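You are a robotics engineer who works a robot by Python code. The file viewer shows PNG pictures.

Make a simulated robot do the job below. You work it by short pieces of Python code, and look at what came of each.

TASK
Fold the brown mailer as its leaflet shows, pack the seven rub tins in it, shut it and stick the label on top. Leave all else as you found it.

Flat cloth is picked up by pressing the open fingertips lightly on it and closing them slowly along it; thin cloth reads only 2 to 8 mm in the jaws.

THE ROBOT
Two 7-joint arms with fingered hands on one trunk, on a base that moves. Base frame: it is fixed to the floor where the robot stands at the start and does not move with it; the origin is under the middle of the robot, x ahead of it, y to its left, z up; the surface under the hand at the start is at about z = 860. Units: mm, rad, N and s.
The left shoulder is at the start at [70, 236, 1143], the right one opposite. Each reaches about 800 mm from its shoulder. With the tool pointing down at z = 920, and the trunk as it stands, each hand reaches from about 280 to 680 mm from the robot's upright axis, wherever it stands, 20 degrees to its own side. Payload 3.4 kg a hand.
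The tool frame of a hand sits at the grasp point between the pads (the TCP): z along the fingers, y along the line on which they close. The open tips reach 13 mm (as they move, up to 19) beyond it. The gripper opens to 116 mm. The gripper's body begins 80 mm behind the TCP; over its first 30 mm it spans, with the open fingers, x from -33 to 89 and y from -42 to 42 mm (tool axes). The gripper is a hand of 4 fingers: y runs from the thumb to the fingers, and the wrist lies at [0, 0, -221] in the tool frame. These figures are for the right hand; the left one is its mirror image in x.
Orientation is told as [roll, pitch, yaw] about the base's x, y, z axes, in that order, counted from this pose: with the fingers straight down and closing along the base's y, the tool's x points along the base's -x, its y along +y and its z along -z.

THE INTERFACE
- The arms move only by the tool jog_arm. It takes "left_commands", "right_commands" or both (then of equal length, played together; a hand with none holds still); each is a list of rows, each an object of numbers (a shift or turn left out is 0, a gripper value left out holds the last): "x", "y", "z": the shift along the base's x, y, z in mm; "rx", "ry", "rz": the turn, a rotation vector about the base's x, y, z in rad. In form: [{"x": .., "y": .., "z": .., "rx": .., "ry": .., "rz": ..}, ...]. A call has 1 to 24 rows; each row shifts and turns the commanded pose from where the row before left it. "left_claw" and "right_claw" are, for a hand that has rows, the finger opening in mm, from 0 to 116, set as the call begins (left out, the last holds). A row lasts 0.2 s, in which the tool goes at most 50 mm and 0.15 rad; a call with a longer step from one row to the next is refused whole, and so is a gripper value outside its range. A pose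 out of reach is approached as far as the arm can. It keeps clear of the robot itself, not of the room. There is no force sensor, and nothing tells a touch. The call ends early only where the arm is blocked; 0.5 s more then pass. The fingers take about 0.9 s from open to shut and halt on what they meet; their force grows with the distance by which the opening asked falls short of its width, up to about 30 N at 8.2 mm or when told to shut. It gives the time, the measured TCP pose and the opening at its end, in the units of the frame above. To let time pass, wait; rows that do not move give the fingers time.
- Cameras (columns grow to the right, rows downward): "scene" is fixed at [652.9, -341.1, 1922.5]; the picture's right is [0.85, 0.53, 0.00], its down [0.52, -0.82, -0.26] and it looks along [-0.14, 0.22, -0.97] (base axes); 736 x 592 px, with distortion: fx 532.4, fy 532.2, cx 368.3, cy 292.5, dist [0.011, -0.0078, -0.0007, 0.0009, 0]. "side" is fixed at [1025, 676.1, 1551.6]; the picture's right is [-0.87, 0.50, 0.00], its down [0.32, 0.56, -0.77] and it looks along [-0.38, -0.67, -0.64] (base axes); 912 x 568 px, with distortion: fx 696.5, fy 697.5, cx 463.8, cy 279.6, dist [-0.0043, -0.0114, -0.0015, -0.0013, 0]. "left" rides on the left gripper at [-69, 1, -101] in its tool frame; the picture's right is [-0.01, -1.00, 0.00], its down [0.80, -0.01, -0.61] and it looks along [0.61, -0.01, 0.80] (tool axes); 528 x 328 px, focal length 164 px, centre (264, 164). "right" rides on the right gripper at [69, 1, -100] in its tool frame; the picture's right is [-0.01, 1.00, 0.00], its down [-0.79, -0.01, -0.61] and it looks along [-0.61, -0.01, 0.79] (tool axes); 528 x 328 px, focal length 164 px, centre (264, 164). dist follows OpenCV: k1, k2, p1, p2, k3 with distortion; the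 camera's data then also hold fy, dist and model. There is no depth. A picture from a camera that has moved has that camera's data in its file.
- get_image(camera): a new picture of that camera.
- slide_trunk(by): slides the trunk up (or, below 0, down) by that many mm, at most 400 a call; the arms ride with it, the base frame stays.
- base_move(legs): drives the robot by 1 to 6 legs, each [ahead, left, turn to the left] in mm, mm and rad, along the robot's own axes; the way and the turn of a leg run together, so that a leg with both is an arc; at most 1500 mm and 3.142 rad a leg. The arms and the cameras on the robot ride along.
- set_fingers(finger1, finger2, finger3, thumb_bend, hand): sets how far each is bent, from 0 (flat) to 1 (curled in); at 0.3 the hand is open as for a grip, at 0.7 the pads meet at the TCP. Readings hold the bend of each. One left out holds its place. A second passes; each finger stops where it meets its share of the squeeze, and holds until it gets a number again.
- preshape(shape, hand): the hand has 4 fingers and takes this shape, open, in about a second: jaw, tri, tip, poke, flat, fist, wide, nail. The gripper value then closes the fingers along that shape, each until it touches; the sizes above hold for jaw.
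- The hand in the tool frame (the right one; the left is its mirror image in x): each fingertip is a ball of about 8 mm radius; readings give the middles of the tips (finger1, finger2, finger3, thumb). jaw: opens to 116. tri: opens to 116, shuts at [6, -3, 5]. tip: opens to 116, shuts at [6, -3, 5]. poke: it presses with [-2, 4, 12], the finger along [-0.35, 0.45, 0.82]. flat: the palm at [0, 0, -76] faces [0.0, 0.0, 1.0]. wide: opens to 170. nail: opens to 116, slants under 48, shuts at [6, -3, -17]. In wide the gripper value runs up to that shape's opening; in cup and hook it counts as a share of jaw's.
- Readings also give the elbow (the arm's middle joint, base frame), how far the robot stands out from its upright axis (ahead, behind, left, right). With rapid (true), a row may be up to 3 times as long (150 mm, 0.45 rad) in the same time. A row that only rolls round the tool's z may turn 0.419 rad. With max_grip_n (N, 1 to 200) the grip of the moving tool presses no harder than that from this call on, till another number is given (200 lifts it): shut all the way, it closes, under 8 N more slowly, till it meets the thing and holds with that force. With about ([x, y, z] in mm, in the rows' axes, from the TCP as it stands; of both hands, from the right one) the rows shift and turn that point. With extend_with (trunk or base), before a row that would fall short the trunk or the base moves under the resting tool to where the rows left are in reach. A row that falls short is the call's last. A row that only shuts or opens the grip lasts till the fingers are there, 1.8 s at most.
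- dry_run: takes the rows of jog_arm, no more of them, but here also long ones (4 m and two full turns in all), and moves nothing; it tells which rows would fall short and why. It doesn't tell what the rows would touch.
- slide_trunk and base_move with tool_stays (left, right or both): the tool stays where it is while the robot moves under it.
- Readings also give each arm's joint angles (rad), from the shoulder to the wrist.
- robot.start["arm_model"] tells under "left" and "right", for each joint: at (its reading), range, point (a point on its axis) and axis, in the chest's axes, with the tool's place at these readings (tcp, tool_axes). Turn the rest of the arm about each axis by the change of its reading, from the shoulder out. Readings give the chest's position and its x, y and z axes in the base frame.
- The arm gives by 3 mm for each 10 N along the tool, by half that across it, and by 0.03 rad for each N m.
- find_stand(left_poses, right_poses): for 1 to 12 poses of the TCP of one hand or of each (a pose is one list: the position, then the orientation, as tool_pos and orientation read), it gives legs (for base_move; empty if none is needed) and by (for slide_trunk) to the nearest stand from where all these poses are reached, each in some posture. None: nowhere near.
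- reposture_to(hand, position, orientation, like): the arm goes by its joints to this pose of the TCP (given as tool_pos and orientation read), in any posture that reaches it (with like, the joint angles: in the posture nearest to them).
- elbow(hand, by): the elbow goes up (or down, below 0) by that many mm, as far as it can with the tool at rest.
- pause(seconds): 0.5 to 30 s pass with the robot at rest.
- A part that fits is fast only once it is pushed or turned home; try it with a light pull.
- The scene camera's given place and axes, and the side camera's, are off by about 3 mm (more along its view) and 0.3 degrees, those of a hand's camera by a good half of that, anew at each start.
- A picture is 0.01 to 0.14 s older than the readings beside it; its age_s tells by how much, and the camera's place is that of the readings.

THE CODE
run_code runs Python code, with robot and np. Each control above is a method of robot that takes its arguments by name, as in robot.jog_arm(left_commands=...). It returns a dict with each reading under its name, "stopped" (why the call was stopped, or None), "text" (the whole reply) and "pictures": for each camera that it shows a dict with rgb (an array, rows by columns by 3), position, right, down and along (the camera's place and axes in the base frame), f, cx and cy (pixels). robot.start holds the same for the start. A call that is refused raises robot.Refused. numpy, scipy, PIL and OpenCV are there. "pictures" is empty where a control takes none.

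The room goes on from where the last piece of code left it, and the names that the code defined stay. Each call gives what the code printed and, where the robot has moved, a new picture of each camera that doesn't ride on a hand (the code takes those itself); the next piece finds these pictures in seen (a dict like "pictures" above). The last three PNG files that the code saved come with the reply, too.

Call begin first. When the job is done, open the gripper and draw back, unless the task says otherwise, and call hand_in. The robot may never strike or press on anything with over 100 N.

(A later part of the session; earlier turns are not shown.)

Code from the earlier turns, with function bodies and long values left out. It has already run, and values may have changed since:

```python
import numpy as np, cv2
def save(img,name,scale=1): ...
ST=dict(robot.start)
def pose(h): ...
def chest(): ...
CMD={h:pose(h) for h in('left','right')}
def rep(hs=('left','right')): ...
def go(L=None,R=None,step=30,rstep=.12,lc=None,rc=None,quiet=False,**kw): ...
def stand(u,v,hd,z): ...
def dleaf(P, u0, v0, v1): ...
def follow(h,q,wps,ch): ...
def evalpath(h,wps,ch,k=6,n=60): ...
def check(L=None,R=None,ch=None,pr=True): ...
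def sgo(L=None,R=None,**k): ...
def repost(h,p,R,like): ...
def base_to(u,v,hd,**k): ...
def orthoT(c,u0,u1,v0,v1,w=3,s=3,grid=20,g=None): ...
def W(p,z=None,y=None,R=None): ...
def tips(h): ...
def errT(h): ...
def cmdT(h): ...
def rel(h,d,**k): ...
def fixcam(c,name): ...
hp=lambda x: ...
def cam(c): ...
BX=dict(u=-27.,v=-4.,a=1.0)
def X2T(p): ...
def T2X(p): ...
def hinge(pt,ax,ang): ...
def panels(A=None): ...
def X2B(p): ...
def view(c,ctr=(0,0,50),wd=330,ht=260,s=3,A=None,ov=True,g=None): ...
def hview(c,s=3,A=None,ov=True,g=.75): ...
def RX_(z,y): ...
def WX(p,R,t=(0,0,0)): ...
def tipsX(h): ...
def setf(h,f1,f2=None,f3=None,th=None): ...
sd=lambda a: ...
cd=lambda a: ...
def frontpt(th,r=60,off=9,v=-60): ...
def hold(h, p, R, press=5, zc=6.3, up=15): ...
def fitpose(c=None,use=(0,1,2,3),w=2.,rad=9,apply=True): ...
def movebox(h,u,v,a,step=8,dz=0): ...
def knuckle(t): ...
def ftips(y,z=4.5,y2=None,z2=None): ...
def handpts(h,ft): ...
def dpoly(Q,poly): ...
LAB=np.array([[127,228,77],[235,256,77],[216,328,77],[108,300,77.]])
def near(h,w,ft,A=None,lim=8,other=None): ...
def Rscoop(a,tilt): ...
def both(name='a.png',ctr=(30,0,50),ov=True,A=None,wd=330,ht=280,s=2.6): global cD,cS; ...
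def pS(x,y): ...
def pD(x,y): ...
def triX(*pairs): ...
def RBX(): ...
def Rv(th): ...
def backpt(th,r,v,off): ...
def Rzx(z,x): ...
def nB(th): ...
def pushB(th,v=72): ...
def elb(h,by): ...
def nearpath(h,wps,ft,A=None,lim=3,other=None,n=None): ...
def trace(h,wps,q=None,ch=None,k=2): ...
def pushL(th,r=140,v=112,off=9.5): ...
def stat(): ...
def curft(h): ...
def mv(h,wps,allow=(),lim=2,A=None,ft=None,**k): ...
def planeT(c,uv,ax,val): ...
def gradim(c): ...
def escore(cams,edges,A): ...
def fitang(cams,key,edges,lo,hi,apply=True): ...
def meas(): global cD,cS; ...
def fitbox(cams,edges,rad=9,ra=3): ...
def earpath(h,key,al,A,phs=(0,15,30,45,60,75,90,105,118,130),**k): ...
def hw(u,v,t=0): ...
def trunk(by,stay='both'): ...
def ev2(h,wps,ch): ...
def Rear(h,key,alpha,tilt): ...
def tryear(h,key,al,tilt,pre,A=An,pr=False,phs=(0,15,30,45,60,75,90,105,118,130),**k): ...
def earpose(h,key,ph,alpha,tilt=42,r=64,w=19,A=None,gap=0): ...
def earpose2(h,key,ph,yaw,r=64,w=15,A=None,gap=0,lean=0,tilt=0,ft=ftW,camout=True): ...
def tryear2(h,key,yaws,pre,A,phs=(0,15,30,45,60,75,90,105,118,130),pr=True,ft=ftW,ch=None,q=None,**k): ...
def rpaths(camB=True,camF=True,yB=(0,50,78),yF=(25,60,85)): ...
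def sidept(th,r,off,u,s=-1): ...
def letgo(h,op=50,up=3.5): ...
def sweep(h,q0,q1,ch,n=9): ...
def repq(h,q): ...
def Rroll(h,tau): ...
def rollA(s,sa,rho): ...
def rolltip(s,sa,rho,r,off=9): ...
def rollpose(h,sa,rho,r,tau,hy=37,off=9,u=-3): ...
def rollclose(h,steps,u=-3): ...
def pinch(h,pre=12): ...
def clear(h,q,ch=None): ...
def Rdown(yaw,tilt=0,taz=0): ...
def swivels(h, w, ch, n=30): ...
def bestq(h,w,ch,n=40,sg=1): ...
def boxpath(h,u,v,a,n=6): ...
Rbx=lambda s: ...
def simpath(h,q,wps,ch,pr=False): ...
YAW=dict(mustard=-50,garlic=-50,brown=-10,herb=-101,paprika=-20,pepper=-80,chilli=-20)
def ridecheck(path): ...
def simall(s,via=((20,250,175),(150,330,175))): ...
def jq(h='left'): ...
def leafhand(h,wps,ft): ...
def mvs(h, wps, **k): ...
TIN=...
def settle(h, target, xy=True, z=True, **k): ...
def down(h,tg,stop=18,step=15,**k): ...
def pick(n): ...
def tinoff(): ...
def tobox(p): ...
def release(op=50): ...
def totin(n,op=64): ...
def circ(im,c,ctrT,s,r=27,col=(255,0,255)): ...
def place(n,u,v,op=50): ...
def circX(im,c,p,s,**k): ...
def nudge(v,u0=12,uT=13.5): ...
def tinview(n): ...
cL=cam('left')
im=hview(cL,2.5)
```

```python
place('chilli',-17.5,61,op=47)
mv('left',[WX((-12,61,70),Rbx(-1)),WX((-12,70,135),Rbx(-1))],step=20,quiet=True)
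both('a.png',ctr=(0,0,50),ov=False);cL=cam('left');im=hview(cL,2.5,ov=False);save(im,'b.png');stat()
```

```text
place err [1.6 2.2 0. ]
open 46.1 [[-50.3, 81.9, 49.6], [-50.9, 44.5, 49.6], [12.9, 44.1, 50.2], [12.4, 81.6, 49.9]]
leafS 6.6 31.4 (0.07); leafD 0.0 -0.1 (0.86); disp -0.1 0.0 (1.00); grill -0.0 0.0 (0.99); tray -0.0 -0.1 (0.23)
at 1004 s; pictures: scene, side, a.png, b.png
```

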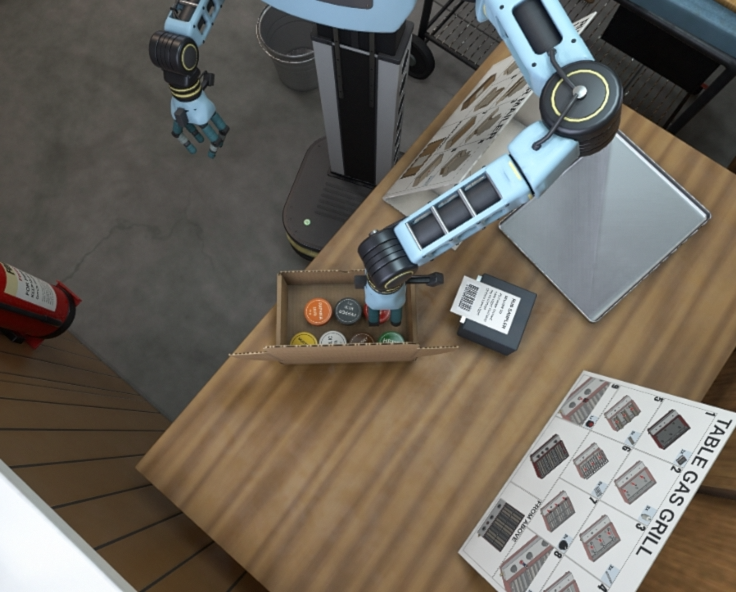

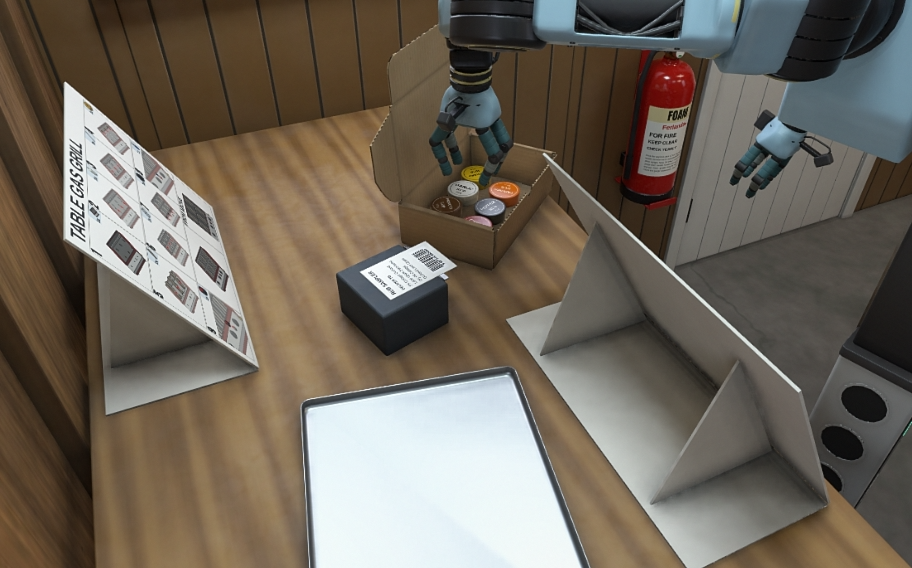

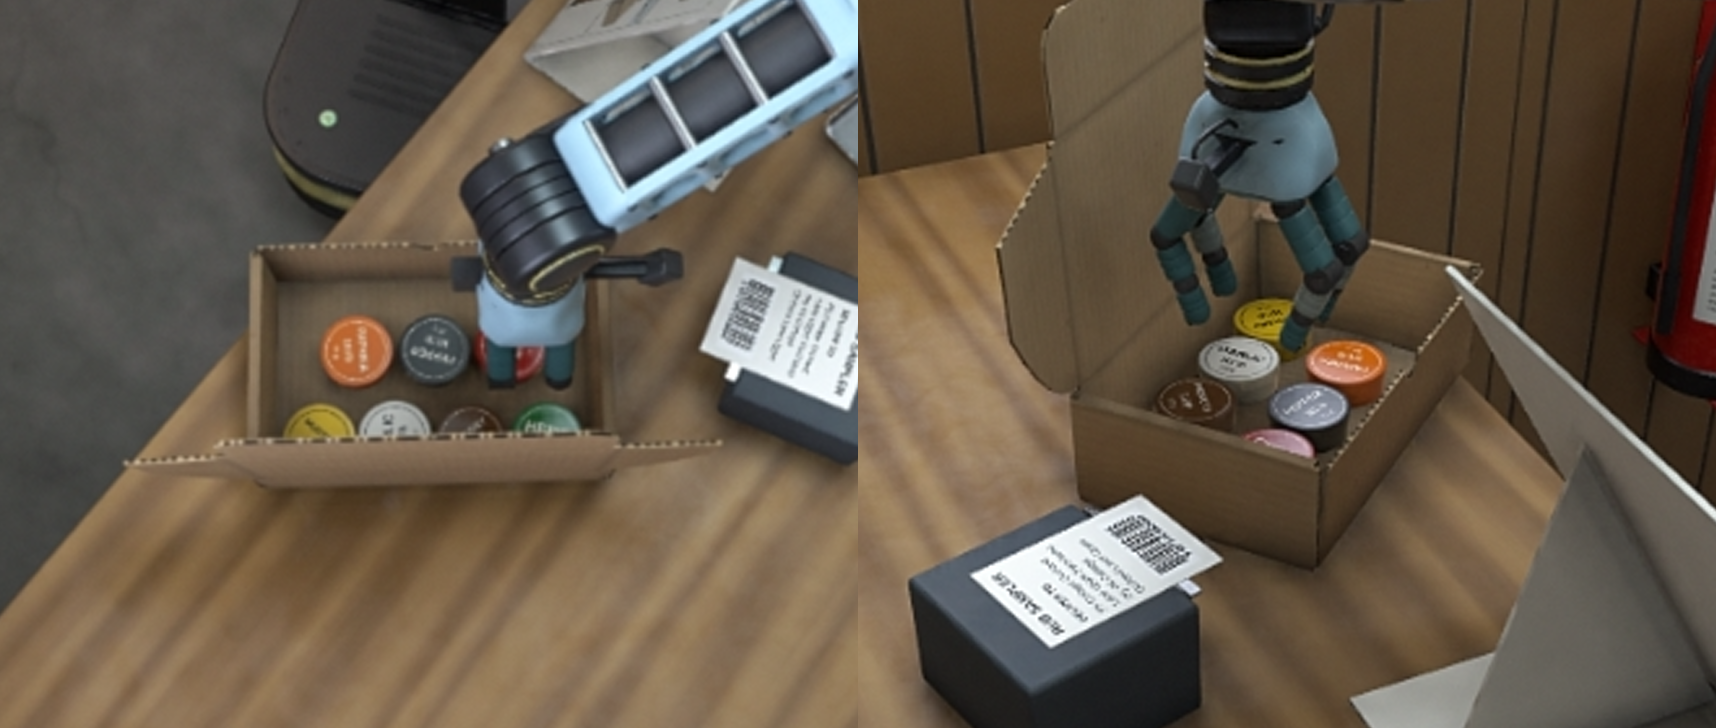

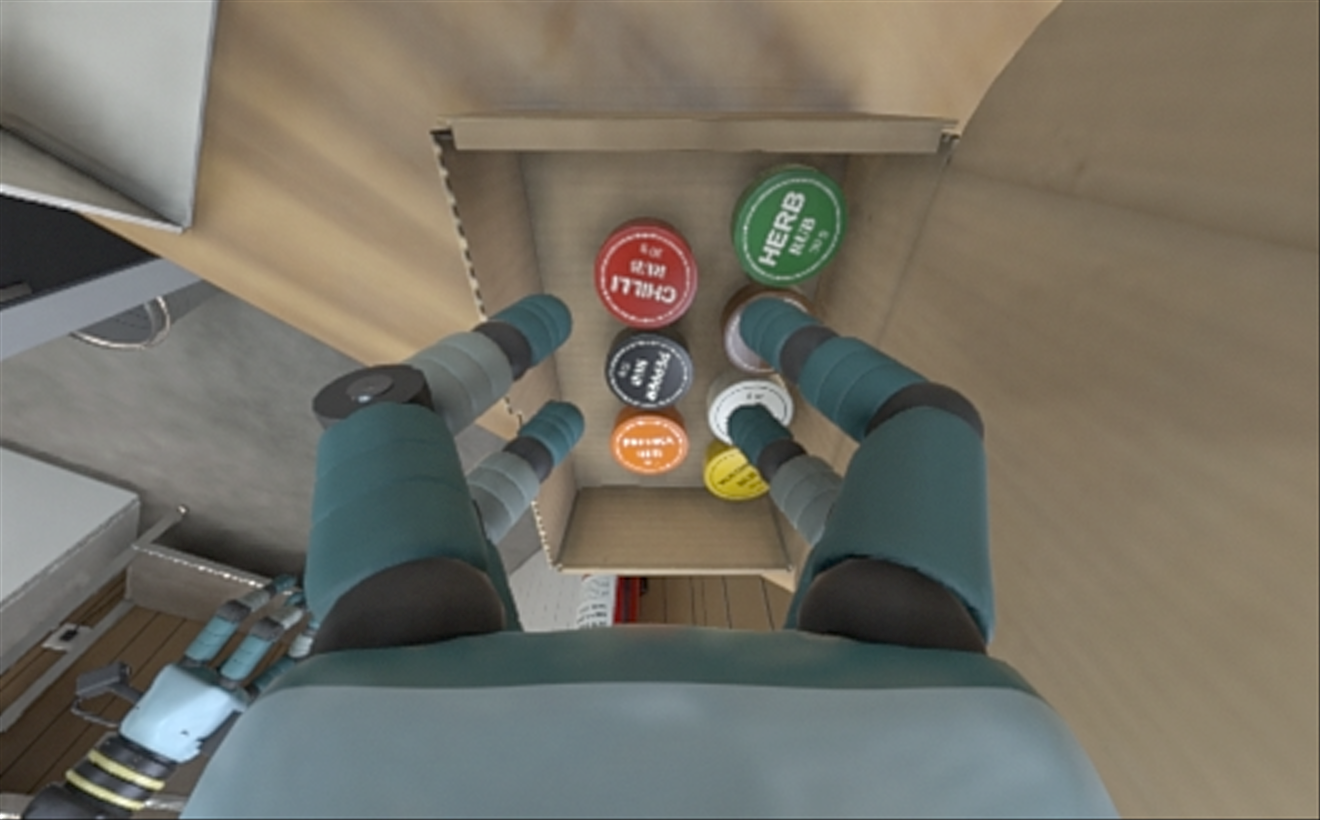

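```python
def ponpanel(n,A,p,z,y):
    T=panels(A)['T'+n];P=T[:3,:3]@np.array(p,float)+T[:3,3]
    return X2B(P),RX_(T[:3,:3]@np.array(z,float),T[:3,:3]@np.array(y,float))
def flappose(S,g,tau,s=118,d=42,ys=1,A=None):
    sg=1 if S=='L' else -1
    A={**(A or {}),'d'+S:g}
    p,R=ponpanel('d'+S,A,(157+s,sg*(119+d),1.5),(-cd(tau),-sg*sd(tau),0),(0,0,ys))
    return p-R[:,2]*4.5,R
B0=dict(BX);BX.update(u=-62,v=30,a=0)
for tau in(0,20,30,45,60):
  for (s,d) in((115,40),(112,44)):
    for ys in(1,-1):
        print(tau,s,d,ys,[[x for x in near('left',flappose('L',g,tau,s,d,ys),ftips(7),{'dL':g},lim=10) if not x.startswith('dL')] for g in(0,90,110,130)])
BX.update(B0)
```

```text
0 115 40 1 [['tuck-back -4'], ['lid-prox0 10', 'tuck-back -5', 'tuck-body 5', 'tuck-prox0 10'], ['lid-prox0 -4', 'lid-dist0 -1', 'lid-tip0 8', 'tuck-body -6', 'tuck-back -6', 'tuck-prox0 -3', 'tuck-dist0 5'], ['lid-dist0 -10', 'lid-prox0 -4', 'lid-tip0 3', 'tuck-prox0 -10', 'tuck-back -7', 'tuck-body -6', 'tuck-dist0 2', 'tuck-neck 5']]
0 115 40 -1 [['tuck-cam -17'], ['lid-prox2 10', 'tuck-body 5', 'tuck-cam 8', 'tuck-prox2 10'], ['lid-prox2 -4', 'lid-dist2 -1', 'lid-tip2 8', 'tuck-body -6', 'tuck-prox2 -3', 'tuck-dist2 5', 'tuck-cam 8'], ['lid-dist2 -10', 'lid-prox2 -4', 'lid-tip2 3', 'tuck-prox2 -10', 'tuck-body -6', 'tuck-dist2 2', 'tuck-neck 5', 'tuck-cam 9']]
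0 112 44 1 [['tuck-back -1'], ['tuck-back -4', 'tuck-body 9'], ['lid-prox0 0', 'lid-dist0 3', 'tuck-back -5', 'tuck-body -3', 'tuck-prox0 1', 'tuck-dist0 9'], ['lid-dist0 -10', 'lid-prox0 -7', 'lid-tip0 6', 'tuck-prox0 -11', 'tuck-body -7', 'tuck-back -7', 'tuck-dist0 4', 'tuck-neck 5']]
0 112 44 -1 [['tuck-cam -17'], ['tuck-cam 5', 'tuck-body 9'], ['lid-prox2 0', 'lid-dist2 3', 'tuck-body -3', 'tuck-prox2 1', 'tuck-cam 5', 'tuck-dist2 9'], ['lid-dist2 -10', 'lid-prox2 -7', 'lid-tip2 6', 'tuck-prox2 -11', 'tuck-body -7', 'tuck-dist2 4', 'tuck-cam 5', 'tuck-neck 5']]
20 115 40 1 [[], [], ['lid-tip0 9', 'lid-dist0 10'], ['lid-prox0 -7', 'lid-dist0 -4', 'lid-tip0 3', 'tuck-prox0 -7', 'tuck-dist0 -1', 'tuck-body 6']]
20 115 40 -1 [['tuck-cam 10'], ['tuck-cam 6'], ['lid-tip2 9', 'lid-dist2 10', 'tuck-cam 5'], ['lid-prox2 -7', 'lid-dist2 -4', 'lid-tip2 3', 'tuck-prox2 -7', 'tuck-dist2 -1', 'tuck-cam 4', 'tuck-body 6']]
20 112 44 1 [[], [], [], ['lid-prox0 -4', 'lid-dist0 -1', 'lid-tip0 7', 'tuck-prox0 -3', 'tuck-dist0 3', 'tuck-body 9']]
20 112 44 -1 [[], ['tuck-cam 6'], ['tuck-cam 4'], ['lid-prox2 -4', 'lid-dist2 -1', 'lid-tip2 7', 'tuck-prox2 -3', 'tuck-cam 2', 'tuck-dist2 3', 'tuck-body 9']]
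30 115 40 1 [[], [], [], ['lid-prox0 -1', 'lid-dist0 1', 'lid-tip0 5', 'tuck-prox0 -1', 'tuck-dist0 2']]
30 115 40 -1 [[], [], [], ['lid-prox2 -1', 'lid-dist2 1', 'lid-tip2 5', 'tuck-prox2 -1', 'tuck-dist2 2']]
30 112 44 1 [[], [], [], ['lid-prox0 2', 'lid-dist0 4', 'lid-tip0 8', 'tuck-prox0 2', 'tuck-dist0 7']]
30 112 44 -1 [[], [], [], ['lid-prox2 2', 'lid-dist2 4', 'lid-tip2 8', 'tuck-prox2 2', 'tuck-dist2 7']]
45 115 40 1 [[], [], [], ['lid-tip0 7', 'lid-dist0 7', 'lid-prox0 8', 'tuck-prox0 8', 'tuck-dist0 10']]
45 115 40 -1 [[], [], [], ['lid-tip2 7', 'lid-dist2 7', 'lid-prox2 8', 'tuck-prox2 8', 'tuck-dist2 10']]
45 112 44 1 [[], [], [], ['lid-tip0 10']]
45 112 44 -1 [[], [], [], ['lid-tip2 10']]
60 115 40 1 [[], [], [], ['lid-tip0 10']]
60 115 40 -1 [[], [], [], ['lid-tip2 10']]
60 112 44 1 [[], [], [], []]
60 112 44 -1 [[], [], [], []]
at 1004 s; pictures: none, as the robot has not moved
```

```python
import io,contextlib
def quiet(f,*a,**k):
    with contextlib.redirect_stdout(io.StringIO()): return f(*a,**k)
B0=dict(BX);LIDCHK=False
for bx,st in[((-62,60,0),(-488,110,0,1340)),((-62,60,0),(-440,110,0,1340)),((-62,60,0),(-488,110,0,1250))]:
    BX.update(u=bx[0],v=bx[1],a=bx[2]);ch=stand(*st);print(bx,st)
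    for h,S in(('left','L'),('right','R')):
        for ys in(1,-1):
            print(' ',h,'ys',ys);evalpath(h,[flappose(S,g,32,112,44,ys) for g in range(0,131,13)],ch,k=2,n=30)
BX.update(B0);LIDCHK=True
```

```text
(-62, 60, 0) (-488, 110, 0, 1340)
  left ys 1
   left m0.00 ('leaf', -4) [ 0.94  0.65 -0.95  1.45  1.54 -1.41 -2.53] [-224.  496.  357.] -> [ 0.99  0.14 -1.25  1.61  0.49 -2.    0.27]
   left m0.05 ('leaf', -4) [ 1.15  0.74 -1.27  1.45  1.75 -1.25 -2.54] [-215.  511.  398.] -> [ 1.08  0.16 -1.35  1.61  0.61 -1.96  0.35]
  left ys -1
   left m0.01 ('leaf', 25) [ 0.73  0.47 -0.57  1.45 -1.88  1.64 -2.56] [-235.  457.  309.] -> [ 1.04  0.15 -1.3   1.61 -2.58  1.98  0.31]
   left m0.01 ('leaf', 25) [ 0.9   0.63 -0.88  1.45 -1.65  1.45 -2.53] [-226.  491.  348.] -> [ 1.04  0.15 -1.3   1.61 -2.58  1.98  0.31]
  right ys 1
   right m0.01 ('sill', 39) [ 0.66  0.58 -0.37  1.39  1.29 -1.75 -2.78] [-255. -267.  313.] -> [ 0.32 -0.08 -0.5   1.88 -0.44 -1.99 -0.61]
   right m0.01 ('sill', -4) [ 0.85  0.81 -0.8   1.39  1.6  -1.51 -2.75] [-254. -308.  362.] -> [ 0.83  0.44 -1.07  1.88  0.43 -2.    0.11]
  right ys -1
   right m0.07 ('sill', 104) [ 0.6   0.38 -0.11  1.39  1.01 -1.93  0.28] [-251. -222.  287.] -> [ 0.26 -0.19 -0.42  1.88 -0.58 -1.94  2.42]
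   right m0.05 ('wall', 15) [ 1.03  0.89 -1.08  1.39 -1.37  1.38 -2.76] [-249. -321.  394.] -> [ 0.94  0.49 -1.19  1.88 -2.59  1.95  0.2 ]
(-62, 60, 0) (-440, 110, 0, 1340)
  left ys 1
   left m0.01 ('leaf', -4) [ 0.9   0.81 -1.01  1.71  1.58 -1.32 -2.42] [-202.  529.  363.] -> [ 1.15  0.21 -1.48  1.79  0.76 -1.99  0.56]
   left m0.02 ('leaf', -4) [ 1.28  0.89 -1.51  1.71  1.83 -1.09 -2.45] [-186.  543.  427.] -> [ 1.16  0.21 -1.48  1.79  0.76 -1.99  0.56]
  left ys -1
   left m0.02 ('leaf', 25) [ 0.45  0.21 -0.19  1.71  0.91 -1.94  0.52] [-231.  401.  250.] -> [ 0.19 -0.37 -0.65  1.79 -0.76 -1.98  2.59]
   left m0.00 ('leaf', 25) [ 0.58  0.55 -0.53  1.71  1.27 -1.64  0.68] [-219.  479.  293.] -> [ 0.21 -0.36 -0.66  1.79 -0.74 -2.    2.61]
  right ys 1
   right m0.01 ('sill', 28) [ 0.47  0.66 -0.28  1.65  1.32 -1.76 -2.69] [-247. -286.  296.] -> [ 0.12 -0.17 -0.5   2.07 -0.64 -1.99 -0.72]
   right m0.03 ('wall', -1) [ 0.91  1.05 -1.03  1.65  1.78 -1.33 -2.68] [-238. -349.  396.] -> [ 1.02  0.57 -1.35  2.07  0.67 -1.97  0.4 ]
  right ys -1
   right m0.01 ('sill', 52) [ 0.45  0.58 -0.2   1.65  1.24 -1.83  0.43] [-247. -270.  284.] -> [ 0.13 -0.16 -0.5   2.07 -0.63 -2.    2.43]
   right m0.03 ('sill', -3) [ 0.8   1.   -0.87  1.65 -1.43  1.39 -2.67] [-241. -343.  379.] -> [ 1.03  0.57 -1.35  2.06 -2.47  1.97  0.41]
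(-62, 60, 0) (-488, 110, 0, 1250)
  left ys 1
   left m0.08 ('leaf', -4) [ 1.39  0.78 -1.34  1.51  1.89 -1.33 -2.45] [-208.  520.  357.] -> [ 1.5   0.19 -1.51  1.66  1.07 -1.92  0.49]
   left m0.36 ('leaf', -4) [ 1.72  0.78 -1.81  1.51  2.17 -1.14 -2.55] [-207.  520.  415.] -> [ 1.97  0.11 -1.98  1.66  1.53 -1.51  0.61]
  left ys -1
   left m0.02 ('leaf', 25) [ 0.91  0.51 -0.59  1.51 -1.75  1.75 -2.42] [-211.  467.  257.] -> [ 1.43  0.19 -1.44  1.66 -2.15  1.98  0.46]
   left m0.01 ('leaf', 25) [ 1.08  0.66 -0.89  1.52 -1.53  1.56 -2.4 ] [-210.  499.  298.] -> [ 1.42  0.18 -1.43  1.66 -2.16  1.99  0.45]
  right ys 1
   right m0.00 ('sill', 66) [ 0.79  0.54 -0.28  1.45  1.3  -1.96 -2.64] [-231. -259.  244.] -> [ 1.3   0.53 -1.31  1.94  0.91 -2.    0.32]
   right m0.03 ('sill', -38) [ 1.05  0.86 -0.84  1.45  1.73 -1.62 -2.62] [-243. -319.  312.] -> [ 1.35  0.54 -1.36  1.94  0.96 -1.97  0.35]
  right ys -1
   right m0.24 ('wall', 9) [ 1.7   0.97 -1.79  1.45 -0.94  1.28 -2.76] [-244. -334.  408.] -> [ 1.86  0.52 -1.89  1.94 -1.83  1.61  0.52]
   right m0.00 ('wall', 30) [ 2.08  0.84 -2.37  1.45 -0.57  1.11 -2.95] [-238. -314.  470.] -> [ 2.26  0.31 -2.3   1.94 -1.52  1.23  0.56]
at 1004 s; pictures: none, as the robot has not moved
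```

```python
ch=chest();LIDCHK=False
for ys in(1,-1):
    print('ys',ys);evalpath('left',[flappose('L',g,32,112,44,ys) for g in range(0,131,13)],ch,k=3,n=30)
print(np.round(jq('left'),2),np.round(RBX().T@pose('left')[1],2))
for ys in(1,-1):print(np.round(RBX().T@flappose('L',0,32,112,44,ys)[1],2))
LIDCHK=True
```

```text
ys 1
   left m0.08 ('leaf', 8) [ 0.9   0.89 -0.66  1.04  1.59 -1.53 -2.84] [112. 466. 372.] -> [ 0.84  0.57 -0.82  1.61  0.42 -1.92  0.01]
   left m0.03 ('leaf', -54) [ 0.76  0.68 -0.18  1.04  1.19 -1.74 -2.88] [ 84. 444. 334.] -> [ 0.59  0.22 -0.35  1.61 -0.14 -1.98 -0.39]
   left m0.06 ('leaf', -57) [ 0.75  0.53  0.07  1.04  0.93 -1.86 -2.95] [ 62. 423. 319.] -> [ 0.53 -0.05 -0.1   1.61 -0.51 -1.9  -0.65]
ys -1
   left m0.04 ('leaf', 107) [ 1.53  1.02 -1.83  1.04 -0.86  1.21 -2.97] [130. 465. 456.] -> [ 1.66  0.7  -1.94  1.6  -1.99  1.49  0.44]
   left m0.08 ('leaf', 3) [ 0.88  0.88 -0.63  1.04 -1.57  1.55 -2.84] [111. 465. 369.] -> [ 0.82  0.55 -0.79  1.6  -2.75  1.93 -0.01]
   left m0.00 ('leaf', 40) [ 1.31 -0.06  1.45  1.04 -0.85 -1.89 -0.55] [-30. 300. 402.] -> [ 0.55 -0.4   0.21  1.6  -0.9  -1.69  2.24]
[ 1.69  0.83 -2.07  1.64 -1.52  1.15  1.12] [[ 0. -1.  0.]
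 [-1. -0. -0.]
 [ 0. -0. -1.]]
[[ 0.03 -1.   -0.04]
 [-0.85  0.   -0.53]
 [ 0.53  0.05 -0.85]]
[[-0.03  1.   -0.04]
 [ 0.85 -0.   -0.53]
 [-0.53 -0.05 -0.85]]
at 1004 s; pictures: none, as the robot has not moved
```

```python
import time
def best(h,wps,ch,n=12,seeds=None):
    res=quiet(evalpath,h,wps,ch,n=n)
    res=[r for r in res if r[0]>0]
    if not res:return None
    r=res[0];return round(r[0],2),r[1],np.round(r[2],2).tolist(),np.round(r[3],2).tolist()
B0=dict(BX);LIDCHK=False;BX.update(u=-62,v=40,a=0);t0=time.time()
try:
  for st in[(-540,110,0,1280),(-600,110,0,1250),(-520,30,0,1280),(-520,60,15,1280),(-520,60,-15,1280),(-540,200,0,1280),(-520,200,-20,1280),(-520,140,20,1280)]:
    ch=stand(*st);print(st)
    for h,S in(('left','L'),('right','R')):
        for ys in(1,-1):
            print('   ',h,ys,best(h,[flappose(S,g,32,112,44,ys) for g in range(0,131,13)],ch))
    if time.time()-t0>50:break
finally:
  BX.update(B0);LIDCHK=True
print(time.time()-t0)
```

```text
(-540, 110, 0, 1280)
    left 1 (0.34, ('leaf', 16), [1.46, 0.57, -1.52, 1.17, 2.0, -1.27, -2.62], [1.62, 0.05, -1.74, 1.35, 1.2, -1.67, 0.42])
    left -1 (0.02, ('leaf', 41), [1.15, 0.47, -0.94, 1.17, -1.59, 1.53, -2.56], [1.16, 0.0, -1.18, 1.35, -2.59, 1.99, 0.14])
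    right 1 (0.01, ('sill', -19), [1.12, 0.68, -0.85, 1.07, 1.62, -1.66, -2.84], [1.02, 0.44, -1.02, 1.74, 0.55, -2.0, -0.01])
    right -1 (0.01, ('sill', 88), [0.93, 0.42, -0.25, 1.07, 1.08, -1.93, 0.24], [0.52, -0.22, -0.3, 1.74, -0.55, -2.0, 2.31])
(-600, 110, 0, 1250)
    left 1 (0.13, ('leaf', 16), [1.56, 0.23, -1.6, 0.53, 2.14, -1.44, -2.87], [1.83, -0.12, -2.03, 1.0, 1.55, -1.45, 0.21])
    left -1 (0.17, ('leaf', 41), [1.4, 0.19, -0.99, 0.54, -1.58, 1.58, -2.83], [1.35, -0.1, -1.21, 1.0, -2.5, 1.84, 0.01])
    right 1 None
    right -1 None
(-520, 30, 0, 1280)
    left 1 (0.03, ('leaf', 16), [1.16, 0.73, -1.04, 1.29, 1.73, -1.51, -2.65], [1.22, 0.34, -1.28, 1.7, 0.75, -1.97, 0.24])
    left -1 (0.0, ('leaf', 41), [0.82, 0.31, -0.21, 1.29, 1.02, -1.96, 0.4], [0.48, -0.38, -0.38, 1.69, -0.7, -2.0, 2.37])
    right 1 (0.0, ('sill', 18), [0.86, 0.4, -0.39, 1.3, 1.19, -1.85, -2.66], [1.17, 0.27, -1.23, 1.65, 0.69, -2.0, 0.22])
    right -1 (0.0, ('sill', -58), [1.04, 0.63, -0.82, 1.3, -1.58, 1.6, -2.61], [1.18, 0.27, -1.24, 1.65, -2.45, 2.0, 0.22])
(-520, 60, 15, 1280)
    left 1 (0.13, ('leaf', 16), [1.53, 0.17, -1.66, 0.76, 2.17, -1.36, -2.88], [1.91, -0.24, -2.07, 1.26, 1.58, -1.33, 0.33])
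    left -1 (0.12, ('leaf', 41), [1.29, 0.12, -1.05, 0.77, -1.57, 1.57, -2.81], [1.19, -0.17, -1.25, 1.26, -2.59, 1.89, 0.02])
    right 1 (0.01, ('sill', 16), [0.47, 0.77, -0.02, 1.59, 1.36, -1.87, -2.61], [1.18, 0.8, -1.25, 2.02, 0.88, -1.99, 0.41])
    right -1 (0.0, ('sill', -44), [0.57, 1.08, -0.38, 1.59, -1.47, 1.58, -2.6], [1.16, 0.79, -1.22, 2.02, -2.28, 2.0, 0.4])
(-520, 60, -15, 1280)
    left 1 (0.01, ('leaf', 16), [0.52, 0.73, -0.11, 1.64, 1.34, -1.83, -2.52], [1.28, 0.65, -1.36, 1.92, 0.93, -1.99, 0.5])
    left -1 (0.02, ('leaf', 41), [0.69, 1.06, -0.54, 1.64, -1.47, 1.51, -2.5], [1.29, 0.66, -1.36, 1.92, -2.2, 1.99, 0.5])
    right 1 (0.07, ('wall', 5), [1.47, 0.23, -1.5, 0.74, 2.03, -1.45, -2.93], [1.67, 0.0, -1.78, 1.4, 1.21, -1.55, 0.28])
    right -1 (0.03, ('wall', 20), [1.56, 0.23, -1.75, 0.74, -0.88, 1.38, -2.97], [2.06, -0.18, -2.23, 1.4, -1.42, 1.16, 0.32])
(-540, 200, 0, 1280)
    left 1 (0.06, ('leaf', 16), [1.5, 0.34, -1.58, 1.07, 2.0, -1.19, -2.51], [1.68, -0.34, -1.89, 0.89, 1.41, -1.57, 0.35])
    left -1 (0.06, ('leaf', 41), [1.23, 0.28, -1.08, 1.08, -1.59, 1.42, -2.45], [1.28, -0.34, -1.26, 0.89, -2.55, 1.86, 0.16])
    right 1 (0.01, ('sill', 100), [1.06, 0.58, -0.37, 0.8, -1.94, 1.91, 0.02], [0.76, 0.56, -0.68, 1.86, -2.75, 1.99, 2.84])
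    right -1 (0.02, ('sill', 100), [1.07, 0.59, -0.41, 0.81, 1.23, -1.9, 0.02], [0.78, 0.57, -0.7, 1.86, 0.42, -1.99, 2.86])
(-520, 200, -20, 1280)
    left 1 (0.01, ('leaf', 16), [0.62, 0.64, -0.33, 1.71, 1.26, -1.69, -2.25], [1.36, 0.29, -1.43, 1.55, 0.97, -2.0, 0.61])
    left -1 (0.01, ('leaf', 41), [0.85, 0.91, -0.74, 1.71, -1.6, 1.41, -2.2], [1.38, 0.29, -1.44, 1.55, -2.15, 1.99, 0.61])
    right 1 None
    right -1 None
(-520, 140, 20, 1280)
    left 1 None
    left -1 None
    right 1 (0.08, ('wall', 55), [1.17, 1.58, -1.3, 1.53, 2.14, -1.35, -2.92], [1.04, 1.25, -1.13, 2.24, 0.94, -1.85, 0.34])
    right -1 (0.01, ('sill', 35), [0.05, 1.19, 0.2, 1.53, -1.42, 1.68, -2.8], [0.62, 1.12, -0.65, 2.24, -2.36, 1.99, 0.21])
49.229280948638916
at 1004 s; pictures: none, as the robot has not moved
```

```python
B0=dict(BX);LIDCHK=False;t0=time.time()
try:
  for st in[(-488,141,0,1340),(-488,141,0,1250)]:
    ch=stand(*st);print(st)
    for h,S,bxs in(('left','L',[(-30,70,-25),(-26,96,-40)]),('right','R',[(-30,130,25),(-26,130,40)])):
      for bx in bxs:
        BX.update(u=bx[0],v=bx[1],a=bx[2])
        for ys in(1,-1):
            print('   ',h,bx,ys,best(h,[flappose(S,g,32,112,44,ys) for g in range(0,131,13)],ch))
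    if time.time()-t0>50:break
finally:
  BX.update(B0);LIDCHK=True
print(time.time()-t0)
```

```text
(-488, 141, 0, 1340)
    left (-30, 70, -25) 1 None
    left (-30, 70, -25) -1 None
    left (-26, 96, -40) 1 None
    left (-26, 96, -40) -1 None
    right (-30, 130, 25) 1 None
    right (-30, 130, 25) -1 None
    right (-26, 130, 40) 1 None
    right (-26, 130, 40) -1 None
(-488, 141, 0, 1250)
    left (-30, 70, -25) 1 None
    left (-30, 70, -25) -1 None
    left (-26, 96, -40) 1 None
    left (-26, 96, -40) -1 None
    right (-30, 130, 25) 1 None
    right (-30, 130, 25) -1 None
    right (-26, 130, 40) 1 None
    right (-26, 130, 40) -1 None
5.524065017700195
at 1004 s; pictures: none, as the robot has not moved
```

```python
def flappath(S,ys,t1=15,t2=40,gm=70,ge=130):
    return [flappose(S,g,t1,112,44,ys) for g in np.linspace(0,gm,7)]+[flappose(S,g,t2,112,44,ys) for g in np.linspace(gm,ge,6)]
B0=dict(BX);LIDCHK=False;t0=time.time()
try:
  for st in[(-500,130,0,1300)]:
    ch=stand(*st);print(st)
    for h,S,bxs in(('left','L',[(-62,80,0),(-45,80,-20)]),('right','R',[(-62,80,0),(-45,110,20)])):
      for bx in bxs:
        BX.update(u=bx[0],v=bx[1],a=bx[2])
        for t2 in(32,55,80):
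          for ys in(1,-1):
            print('   ',h,bx,t2,ys,best(h,flappath(S,ys,15,t2),ch))
finally:
  BX.update(B0);LIDCHK=True
print(time.time()-t0)
```

```text
(-500, 130, 0, 1300)
    left (-62, 80, 0) 32 1 (0.1, ('leaf', 0), [1.38, 0.59, -1.39, 1.4, 1.62, -1.47, -2.35], [1.32, 0.18, -1.47, 1.59, 0.87, -1.9, 0.43])
    left (-62, 80, 0) 32 -1 (0.0, ('leaf', 42), [1.16, 0.53, -1.06, 1.4, -1.75, 1.64, -2.36], [1.17, 0.15, -1.31, 1.59, -2.46, 2.0, 0.32])
    left (-62, 80, 0) 55 1 (0.01, ('leaf', 0), [1.38, 0.59, -1.39, 1.4, 1.62, -1.47, -2.35], [1.4, 0.04, -1.76, 1.59, 0.69, -2.0, 0.6])
    left (-62, 80, 0) 55 -1 (0.02, ('leaf', 42), [1.04, 0.45, -0.86, 1.4, 1.24, -1.76, 0.75], [0.48, -0.21, -0.9, 1.59, -0.74, -1.98, 2.81])
    left (-62, 80, 0) 80 1 (0.01, ('leaf', 0), [1.38, 0.59, -1.39, 1.4, 1.62, -1.47, -2.35], [0.58, -0.1, -1.23, 1.44, -0.89, -1.99, -0.1])
    left (-62, 80, 0) 80 -1 (0.1, ('leaf', 42), [1.04, 0.45, -0.86, 1.4, 1.24, -1.76, 0.75], [0.28, -0.26, -0.93, 1.44, -1.31, -1.72, 2.9])
    left (-45, 80, -20) 32 1 (0.04, ('leaf', 46), [1.52, 0.08, -1.6, 0.53, -1.3, 1.54, 0.1], [1.03, 0.09, -1.12, 1.52, -2.7, 1.86, 2.95])
    left (-45, 80, -20) 32 -1 (0.07, ('leaf', 73), [1.27, -0.05, -0.57, 0.54, 0.8, -1.78, 0.04], [0.63, -0.25, -0.63, 1.52, -0.28, -1.9, 2.46])
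    left (-45, 80, -20) 55 1 None
    left (-45, 80, -20) 55 -1 (0.15, ('leaf', 66), [1.39, 0.05, -1.12, 0.54, 1.36, -1.66, 0.11], [0.74, 0.04, -1.11, 1.65, -0.25, -1.82, 2.85])
    left (-45, 80, -20) 80 1 None
    left (-45, 80, -20) 80 -1 (0.04, ('leaf', 42), [1.52, 0.08, -1.62, 0.54, 1.85, -1.53, 0.1], [0.57, 0.04, -1.22, 1.58, -0.81, -1.65, 2.96])
    right (-62, 80, 0) 32 1 (0.01, ('sill', 7), [1.13, 0.76, -1.02, 1.42, 1.47, -1.65, -2.56], [1.05, 0.48, -1.17, 1.87, 0.64, -2.0, 0.19])
    right (-62, 80, 0) 32 -1 (0.02, ('sill', 11), [1.05, 0.71, -0.88, 1.42, -1.76, 1.72, -2.57], [1.08, 0.49, -1.21, 1.87, -2.47, 1.98, 0.21])
    right (-62, 80, 0) 55 1 (0.01, ('sill', -12), [1.13, 0.76, -1.02, 1.42, 1.47, -1.65, -2.56], [0.43, 0.13, -0.83, 1.92, -0.57, -1.99, -0.39])
    right (-62, 80, 0) 55 -1 (0.0, ('sill', 86), [0.86, 0.52, -0.51, 1.42, 1.08, -1.93, 0.5], [0.24, -0.09, -0.65, 1.92, -0.85, -1.81, 2.54])
    right (-62, 80, 0) 80 1 (0.15, ('sill', -25), [1.13, 0.76, -1.02, 1.42, 1.47, -1.65, -2.56], [0.34, 0.17, -1.0, 1.8, -1.02, -1.82, -0.25])
    right (-62, 80, 0) 80 -1 (0.0, ('sill', 86), [0.86, 0.52, -0.51, 1.42, 1.08, -1.93, 0.5], [-0.18, -0.4, -0.5, 1.8, -1.66, -1.15, 2.74])
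    right (-45, 110, 20) 32 1 (0.04, ('wall', 89), [1.54, 0.29, -1.66, 0.7, -1.25, 1.53, 0.05], [1.04, 0.36, -1.14, 1.72, -2.58, 1.82, 2.96])
    right (-45, 110, 20) 32 -1 (0.07, ('sill', 152), [1.21, 0.15, -0.63, 0.7, 0.92, -1.84, -0.01], [0.6, -0.01, -0.6, 1.72, -0.11, -1.94, 2.43])
    right (-45, 110, 20) 55 1 None
    right (-45, 110, 20) 55 -1 (0.07, ('sill', 145), [1.21, 0.15, -0.63, 0.7, 0.92, -1.84, -0.01], [0.21, -0.19, -0.57, 1.87, -0.75, -1.51, 2.28])
    right (-45, 110, 20) 80 1 None
    right (-45, 110, 20) 80 -1 (0.0, ('sill', 145), [1.21, 0.15, -0.63, 0.7, 0.92, -1.84, -0.01], [-0.17, -0.4, -0.47, 1.81, -1.45, -0.81, 2.54])
49.558300495147705
at 1004 s; pictures: none, as the robot has not moved
```

```python
B0=dict(BX);LIDCHK=False;t0=time.time()
try:
  for st in[(-480,130,0,1340)]:
    ch=stand(*st);print(st)
    BX.update(u=-62,v=90,a=0)
    for h,S in(('left','L'),('right','R')):
        for ys in(1,-1): print('  s1 ',h,S,ys,best(h,[flappose(S,g,15,112,44,ys) for g in np.linspace(0,95,8)],ch))
    for h,S in(('right','L'),('left','R')):
        for t2 in(35,60):
          for ys in(1,-1):
            print('  s2 ',h,S,t2,ys,best(h,[flappose(S,g,t2,112,44,ys) for g in np.linspace(50,130,7)],ch))
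        for ys in(1,-1):
            print('  all',h,S,ys,best(h,flappath(S,ys,15,35),ch))
finally:
  BX.update(B0);LIDCHK=True
print(time.time()-t0)
```

```text
(-480, 130, 0, 1340)
  s1  left L 1 (0.43, ('leaf', -5), [1.28, 0.66, -1.39, 1.5, 1.56, -1.4, -2.34], [1.26, 0.54, -1.44, 1.85, 1.1, -1.58, -0.2])
  s1  left L -1 (0.19, ('leaf', 33), [1.03, 0.59, -1.04, 1.5, -1.81, 1.59, -2.36], [0.91, 0.43, -1.06, 1.85, -2.32, 1.82, -0.38])
  s1  right R 1 (0.27, ('sill', 39), [0.99, 0.77, -0.98, 1.51, 1.41, -1.59, -2.52], [0.87, 0.71, -0.99, 1.97, 0.92, -1.73, -0.48])
  s1  right R -1 (0.25, ('sill', 52), [1.13, 0.82, -1.18, 1.51, 1.52, -1.5, 0.63], [1.06, 0.78, -1.22, 1.97, 1.04, -1.61, 2.75])
  s2  right L 35 1 None
  s2  right L 35 -1 None
  s2  right L 60 1 None
  s2  right L 60 -1 None
  all right L 1 None
  all right L -1 None
  s2  left R 35 1 None
  s2  left R 35 -1 None
  s2  left R 60 1 None
  s2  left R 60 -1 None
  all left R 1 None
  all left R -1 None
6.369462490081787
at 1004 s; pictures: none, as the robot has not moved
```

```python
def flap1(S,g,ys,tau=8,s=116,d=53,lag=0,A=None):
    # inner finger pair on the flap at (s,d)
    sg=1 if S=='L' else -1
    p,_=ponpanel('d'+S,{**(A or {}),'d'+S:g},(157+s,sg*(119+d),1.5),(-1,0,0),(0,0,1))
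    _,R=ponpanel('d'+S,{**(A or {}),'d'+S:g-lag},(0,0,0),(-cd(tau),-sg*sd(tau),0),(0,0,ys))
    out=ponpanel('d'+S,{**(A or {}),'d'+S:g-lag},(0,0,0),(0,sg,0),(0,0,1))[1][:,2]
    x=-19*np.sign(R[:,0]@out)
    return p-R@np.array([x,0,4.5]),R
def tuckpose(lid,b,ys,v=0,sig=0,r=50,lag=0):
    p,_=ponpanel('tuck',{'lid':lid,'tuck':b},(316+r,v,1.5),(-1,0,0),(0,0,1))
    _,R=ponpanel('tuck',{'lid':lid,'tuck':b-lag},(0,0,0),(-cd(sig),sd(sig),0),(0,0,ys))
    return p-R[:,2]*4.5,R
B0=dict(BX);LIDCHK=False;t0=time.time()
try:
  BX.update(u=-62,v=70,a=0)
  for h,S in(('left','L'),('right','R')):
    for ys in(1,-1):
      for tau in(5,14):
        print(h,ys,tau,[[x for x in near(h,flap1(S,g,ys,tau),ftips(7),{'d'+S:g},lim=10) if not x.startswith('d'+S)] for g in(0,90,115,130)])
  for st in[(-480,130,0,1380)]:
    ch=stand(*st);print(st)
    for h,S in(('left','L'),('right','R')):
        for ys in(1,-1): print('  flap',h,S,ys,best(h,[flap1(S,g,ys,12) for g in np.linspace(0,130,11)],ch))
    for h,sg in(('left',-1),('right',1)):
        for ys in(1,-1):
          for sig in(10,30): print('  tuck',h,ys,sig,best(h,[tuckpose(-12*b/105,b,ys,-20*sg,sig*sg) for b in np.linspace(0,105,8)],ch))
finally:
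  BX.update(B0);LIDCHK=True
print(time.time()-t0)
```

```text
left 1 5 [[], [], [], ['lid-prox0 9', 'tuck-prox0 9']]
left 1 14 [[], [], [], []]
left -1 5 [['tuck-cam 2'], ['tuck-cam -3'], ['tuck-cam -6'], ['lid-prox2 9', 'tuck-cam -7', 'tuck-prox2 9']]
left -1 14 [[], [], ['tuck-cam 9'], ['tuck-cam 5']]
right 1 5 [[], [], [], ['lid-prox1 9', 'tuck-prox1 9']]
right 1 14 [[], [], [], []]
right -1 5 [['tuck-cam 2'], ['tuck-cam -3'], ['tuck-cam -6'], ['lid-prox3 9', 'tuck-cam -7', 'tuck-prox3 9']]
right -1 14 [[], [], ['tuck-cam 9'], ['tuck-cam 5']]
(-480, 130, 0, 1380)
  flap left L 1 (0.27, ('leaf', -2), [1.22, 0.63, -1.41, 1.45, 1.48, -1.37, -2.35], [1.12, 0.2, -1.38, 1.54, 0.99, -1.74, 0.38])
  flap left L -1 (0.06, ('leaf', 30), [0.98, 0.56, -1.06, 1.45, -1.89, 1.56, -2.39], [0.81, 0.09, -1.02, 1.54, -2.56, 1.95, 0.16])
  flap right R 1 (0.09, ('sill', 45), [0.89, 0.8, -0.92, 1.45, 1.32, -1.58, -2.65], [0.72, 0.47, -0.92, 1.82, 0.7, -1.92, 0.06])
  flap right R -1 (0.1, ('sill', 47), [0.91, 0.81, -0.94, 1.45, -1.81, 1.57, -2.65], [0.74, 0.48, -0.94, 1.82, -2.42, 1.91, 0.07])
  tuck left 1 10 (0.29, ('leaf', 171), [1.48, 0.12, -1.47, 1.14, 1.59, -1.49, -2.12], [1.27, 0.06, -2.27, 1.69, -0.39, -1.69, -0.94])
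  tuck left 1 30 (0.44, ('leaf', 135), [1.26, 0.33, -1.24, 1.35, 1.58, -1.32, -2.2], [0.67, 0.54, -1.57, 1.8, -1.08, -0.87, -1.26])
  tuck left -1 10 (0.31, ('leaf', 171), [1.46, 0.12, -1.45, 1.14, 1.57, -1.51, 1.02], [1.25, 0.07, -2.25, 1.69, -0.41, -1.69, 2.19])
  tuck left -1 30 (0.44, ('leaf', 156), [1.23, 0.32, -1.2, 1.35, 1.55, -1.34, 0.94], [0.63, 0.54, -1.53, 1.8, -1.1, -0.85, 1.87])
  tuck right 1 10 (0.25, ('sill', 75), [1.39, 0.5, -1.36, 1.44, 1.55, -1.57, -2.22], [0.89, 0.69, -1.88, 1.95, -0.92, -1.37, -1.15])
  tuck right 1 30 (0.21, ('sill', 70), [0.8, 0.34, -0.5, 1.51, 1.17, -1.8, -2.43], [-0.25, 0.42, -0.41, 1.95, -0.09, 0.03, -2.78])
  tuck right -1 10 (0.25, ('sill', 56), [1.23, 0.45, -1.13, 1.44, 1.38, -1.7, 0.91], [0.66, 0.72, -1.63, 1.95, -1.02, -1.24, 1.89])
  tuck right -1 30 (0.27, ('sill', 26), [0.96, 0.54, -0.81, 1.51, 1.43, -1.59, 0.77], [-0.26, 0.39, -0.39, 1.95, -0.72, 0.04, 0.97])
17.20597767829895
at 1004 s; pictures: none, as the robot has not moved
```

```python
R=Rroll('left',0)
w0=[WX((-20,100,135),R),WX((-20,127,130),R),WX((-20,127,48),R)]
print(quiet(nearpath,'left',w0,ftips(25),None,10))
sv=CMD['left'];CMD['left']=w0[-1];bp=boxpath('left',-62,60,0);CMD['left']=sv
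LIDCHK=False
trace('left',w0+[b[0] for b in bp],k=3)
LIDCHK=True
B0=dict(BX)
for w,b in bp:
    BX.update(b);P=panels();Q={n:np.array([X2T(p) for p in P[n]]) for n in('floor','dL','sL')}
    allp=np.vstack([np.linspace(a,c,8) for n in Q for a,c in zip(Q[n],np.roll(Q[n],1,0))]);lo=allp[allp[:,2]<95]
    print({k:round(float(x)) for k,x in b.items()},'min u',round(Q['floor'][:,0].min()),'to label',round(dpoly(allp,LAB).min()),'leaf',round(dleaf(allp,-133,355,775).min()),near('left',w,ftips(12),lim=4)[-2:])
BX.update(B0)
```

```text
{(2, 'DISP-prox'): 20.0}
    [ 1.69  0.83 -2.07  1.64 -1.52  1.15  1.22] True ('leaf', 119) [112. 419. 480.]
    [ 1.69  0.85 -2.08  1.65 -1.52  1.15  1.51] True ('leaf', 118) [114. 423. 481.]
    [ 1.7   0.87 -2.09  1.67 -1.52  1.14  1.8 ] True ('leaf', 106) [116. 427. 481.]
    [ 1.71  0.88 -2.1   1.68 -1.53  1.14  2.09] True ('leaf', 98) [118. 431. 482.]
    [ 1.71  0.9  -2.11  1.69 -1.53  1.14  2.38] True ('leaf', 98) [120. 435. 482.]
    [ 1.72  0.91 -2.11  1.7  -1.53  1.14  2.66] True ('leaf', 105) [121. 440. 482.]
    [ 1.68  0.97 -2.15  1.69 -1.57  1.08  2.62] True ('disp', 85) [127. 453. 473.]
    [ 1.54  0.88 -2.17  1.57 -1.6   0.95  2.61] True ('disp', 39) [117. 433. 447.]
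    [ 1.55  0.87 -2.18  1.66 -1.66  0.95  2.96] True ('leaf', 52) [116. 429. 449.]
    [ 0.41  0.7  -0.7   1.73 -2.35  1.61  2.98] True ('leaf', -42) [ 58. 499. 277.]
    [ 0.19  0.29 -0.34  1.76 -2.79  1.84  2.97] True ('leaf', -30) [-41. 497. 215.]
    [ 0.17  0.13 -0.24  1.73 -2.86  1.86  3.  ] False ('leaf', -1) [-80. 487. 207.]
    [ 0.17  0.13 -0.24  1.73 -2.86  1.86  3.  ] False ('leaf', -1) [-80. 487. 207.]
{'u': -32, 'v': 90, 'a': -42} min u -180 to label 79 leaf 134 ['sL-tip2 -1', 'iL-tip0 -1']
{'u': -38, 'v': 84, 'a': -34} min u -178 to label 66 leaf 126 ['sL-tip2 -1', 'iL-tip0 -1']
{'u': -44, 'v': 78, 'a': -25} min u -173 to label 57 leaf 125 ['sL-tip3 -1', 'iL-tip0 -1']
{'u': -50, 'v': 72, 'a': -17} min u -166 to label 64 leaf 134 ['sL-tip2 -1', 'iL-tip0 -1']
{'u': -56, 'v': 66, 'a': -8} min u -155 to label 83 leaf 134 ['sL-tip3 -1', 'iL-tip0 -1']
{'u': -62, 'v': 60, 'a': 0} min u -143 to label 107 leaf 115 ['sL-tip3 -1', 'iL-tip1 -1']
at 1004 s; pictures: none, as the robot has not moved
```

```python
R=Rroll('left',0)@np.diag([-1,-1,1])
w0=[WX((-32,100,135),R),WX((-32,128,130),R),WX((-32,128,48),R)]
print(quiet(nearpath,'left',w0,ftips(25),None,20))
sv=CMD['left'];CMD['left']=w0[-1];bp=boxpath('left',-62,60,0);CMD['left']=sv
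LIDCHK=False
trace('left',w0+[b[0] for b in bp],k=3)
LIDCHK=True
```

```text
{(2, 'sL-tip'): 13.0, (2, 'rL-tip'): 11.0, (2, 'iL-tip'): 11.0, (2, 'eFL-tip'): 16.0, (2, 'sL-dist'): 17.0, (2, 'rL-dist'): 15.0, (2, 'iL-dist'): 15.0, (2, 'eFL-dist'): 20.0, (2, 'eBL-tip'): 18.0, (2, 'DISP-dist'): 26.0, (2, 'DISP-prox'): 20.0}
    [ 1.69  0.84 -2.07  1.64 -1.52  1.15  1.03] True ('leaf', 119) [112. 420. 480.]
    [ 1.69  0.86 -2.07  1.67 -1.53  1.15  0.73] True ('leaf', 116) [115. 425. 480.]
    [ 1.69  0.88 -2.08  1.69 -1.54  1.15  0.44] True ('leaf', 113) [117. 430. 480.]
    [ 1.69  0.9  -2.08  1.71 -1.55  1.15  0.15] True ('leaf', 111) [120. 436. 480.]
    [ 1.7   0.92 -2.09  1.73 -1.56  1.15 -0.15] True ('leaf', 109) [122. 441. 480.]
    [ 1.7   0.94 -2.09  1.76 -1.57  1.15 -0.44] True ('leaf', 107) [124. 447. 480.]
    [ 1.66  1.   -2.13  1.75 -1.61  1.1  -0.49] True ('disp', 88) [130. 461. 471.]
    [ 1.53  0.91 -2.16  1.62 -1.64  0.96 -0.49] True ('disp', 43) [121. 441. 446.]
    [ 1.53  0.89 -2.16  1.71 -1.71  0.96 -0.13] True ('leaf', 46) [118. 435. 446.]
    [ 1.52  0.83 -2.15  1.77 -1.76  0.98  0.22] True ('leaf', 42) [112. 422. 443.]
    [ 1.49  0.75 -2.12  1.79 -1.78  1.    0.55] True ('leaf', 49) [100. 401. 438.]
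    [ 1.46  0.64 -2.08  1.76 -1.79  1.03  0.86] True ('leaf', 59) [ 82. 378. 431.]
    [ 1.46  0.64 -2.08  1.76 -1.79  1.03  0.86] True ('leaf', 59) [ 82. 378. 431.]
at 1004 s; pictures: none, as the robot has not moved
```

```python
R=Rroll('left',0)@np.diag([-1,-1,1])
go(L=[(None,None)],lc=30,quiet=True)
mvs('left',[WX((-32,100,135),R),WX((-32,128.5,128),R)],step=25)
mv('left',[WX((-32,128.5,85),R)],step=15,quiet=True);print(np.round(errT('left'),1))
both('a.png',ctr=(0,0,50));cL=cam('left');save(hview(cL,2.5),'b.png')
```

```text
[1.  2.1 1.7]
at 1010 s; pictures: scene, side, a.png, b.png
```

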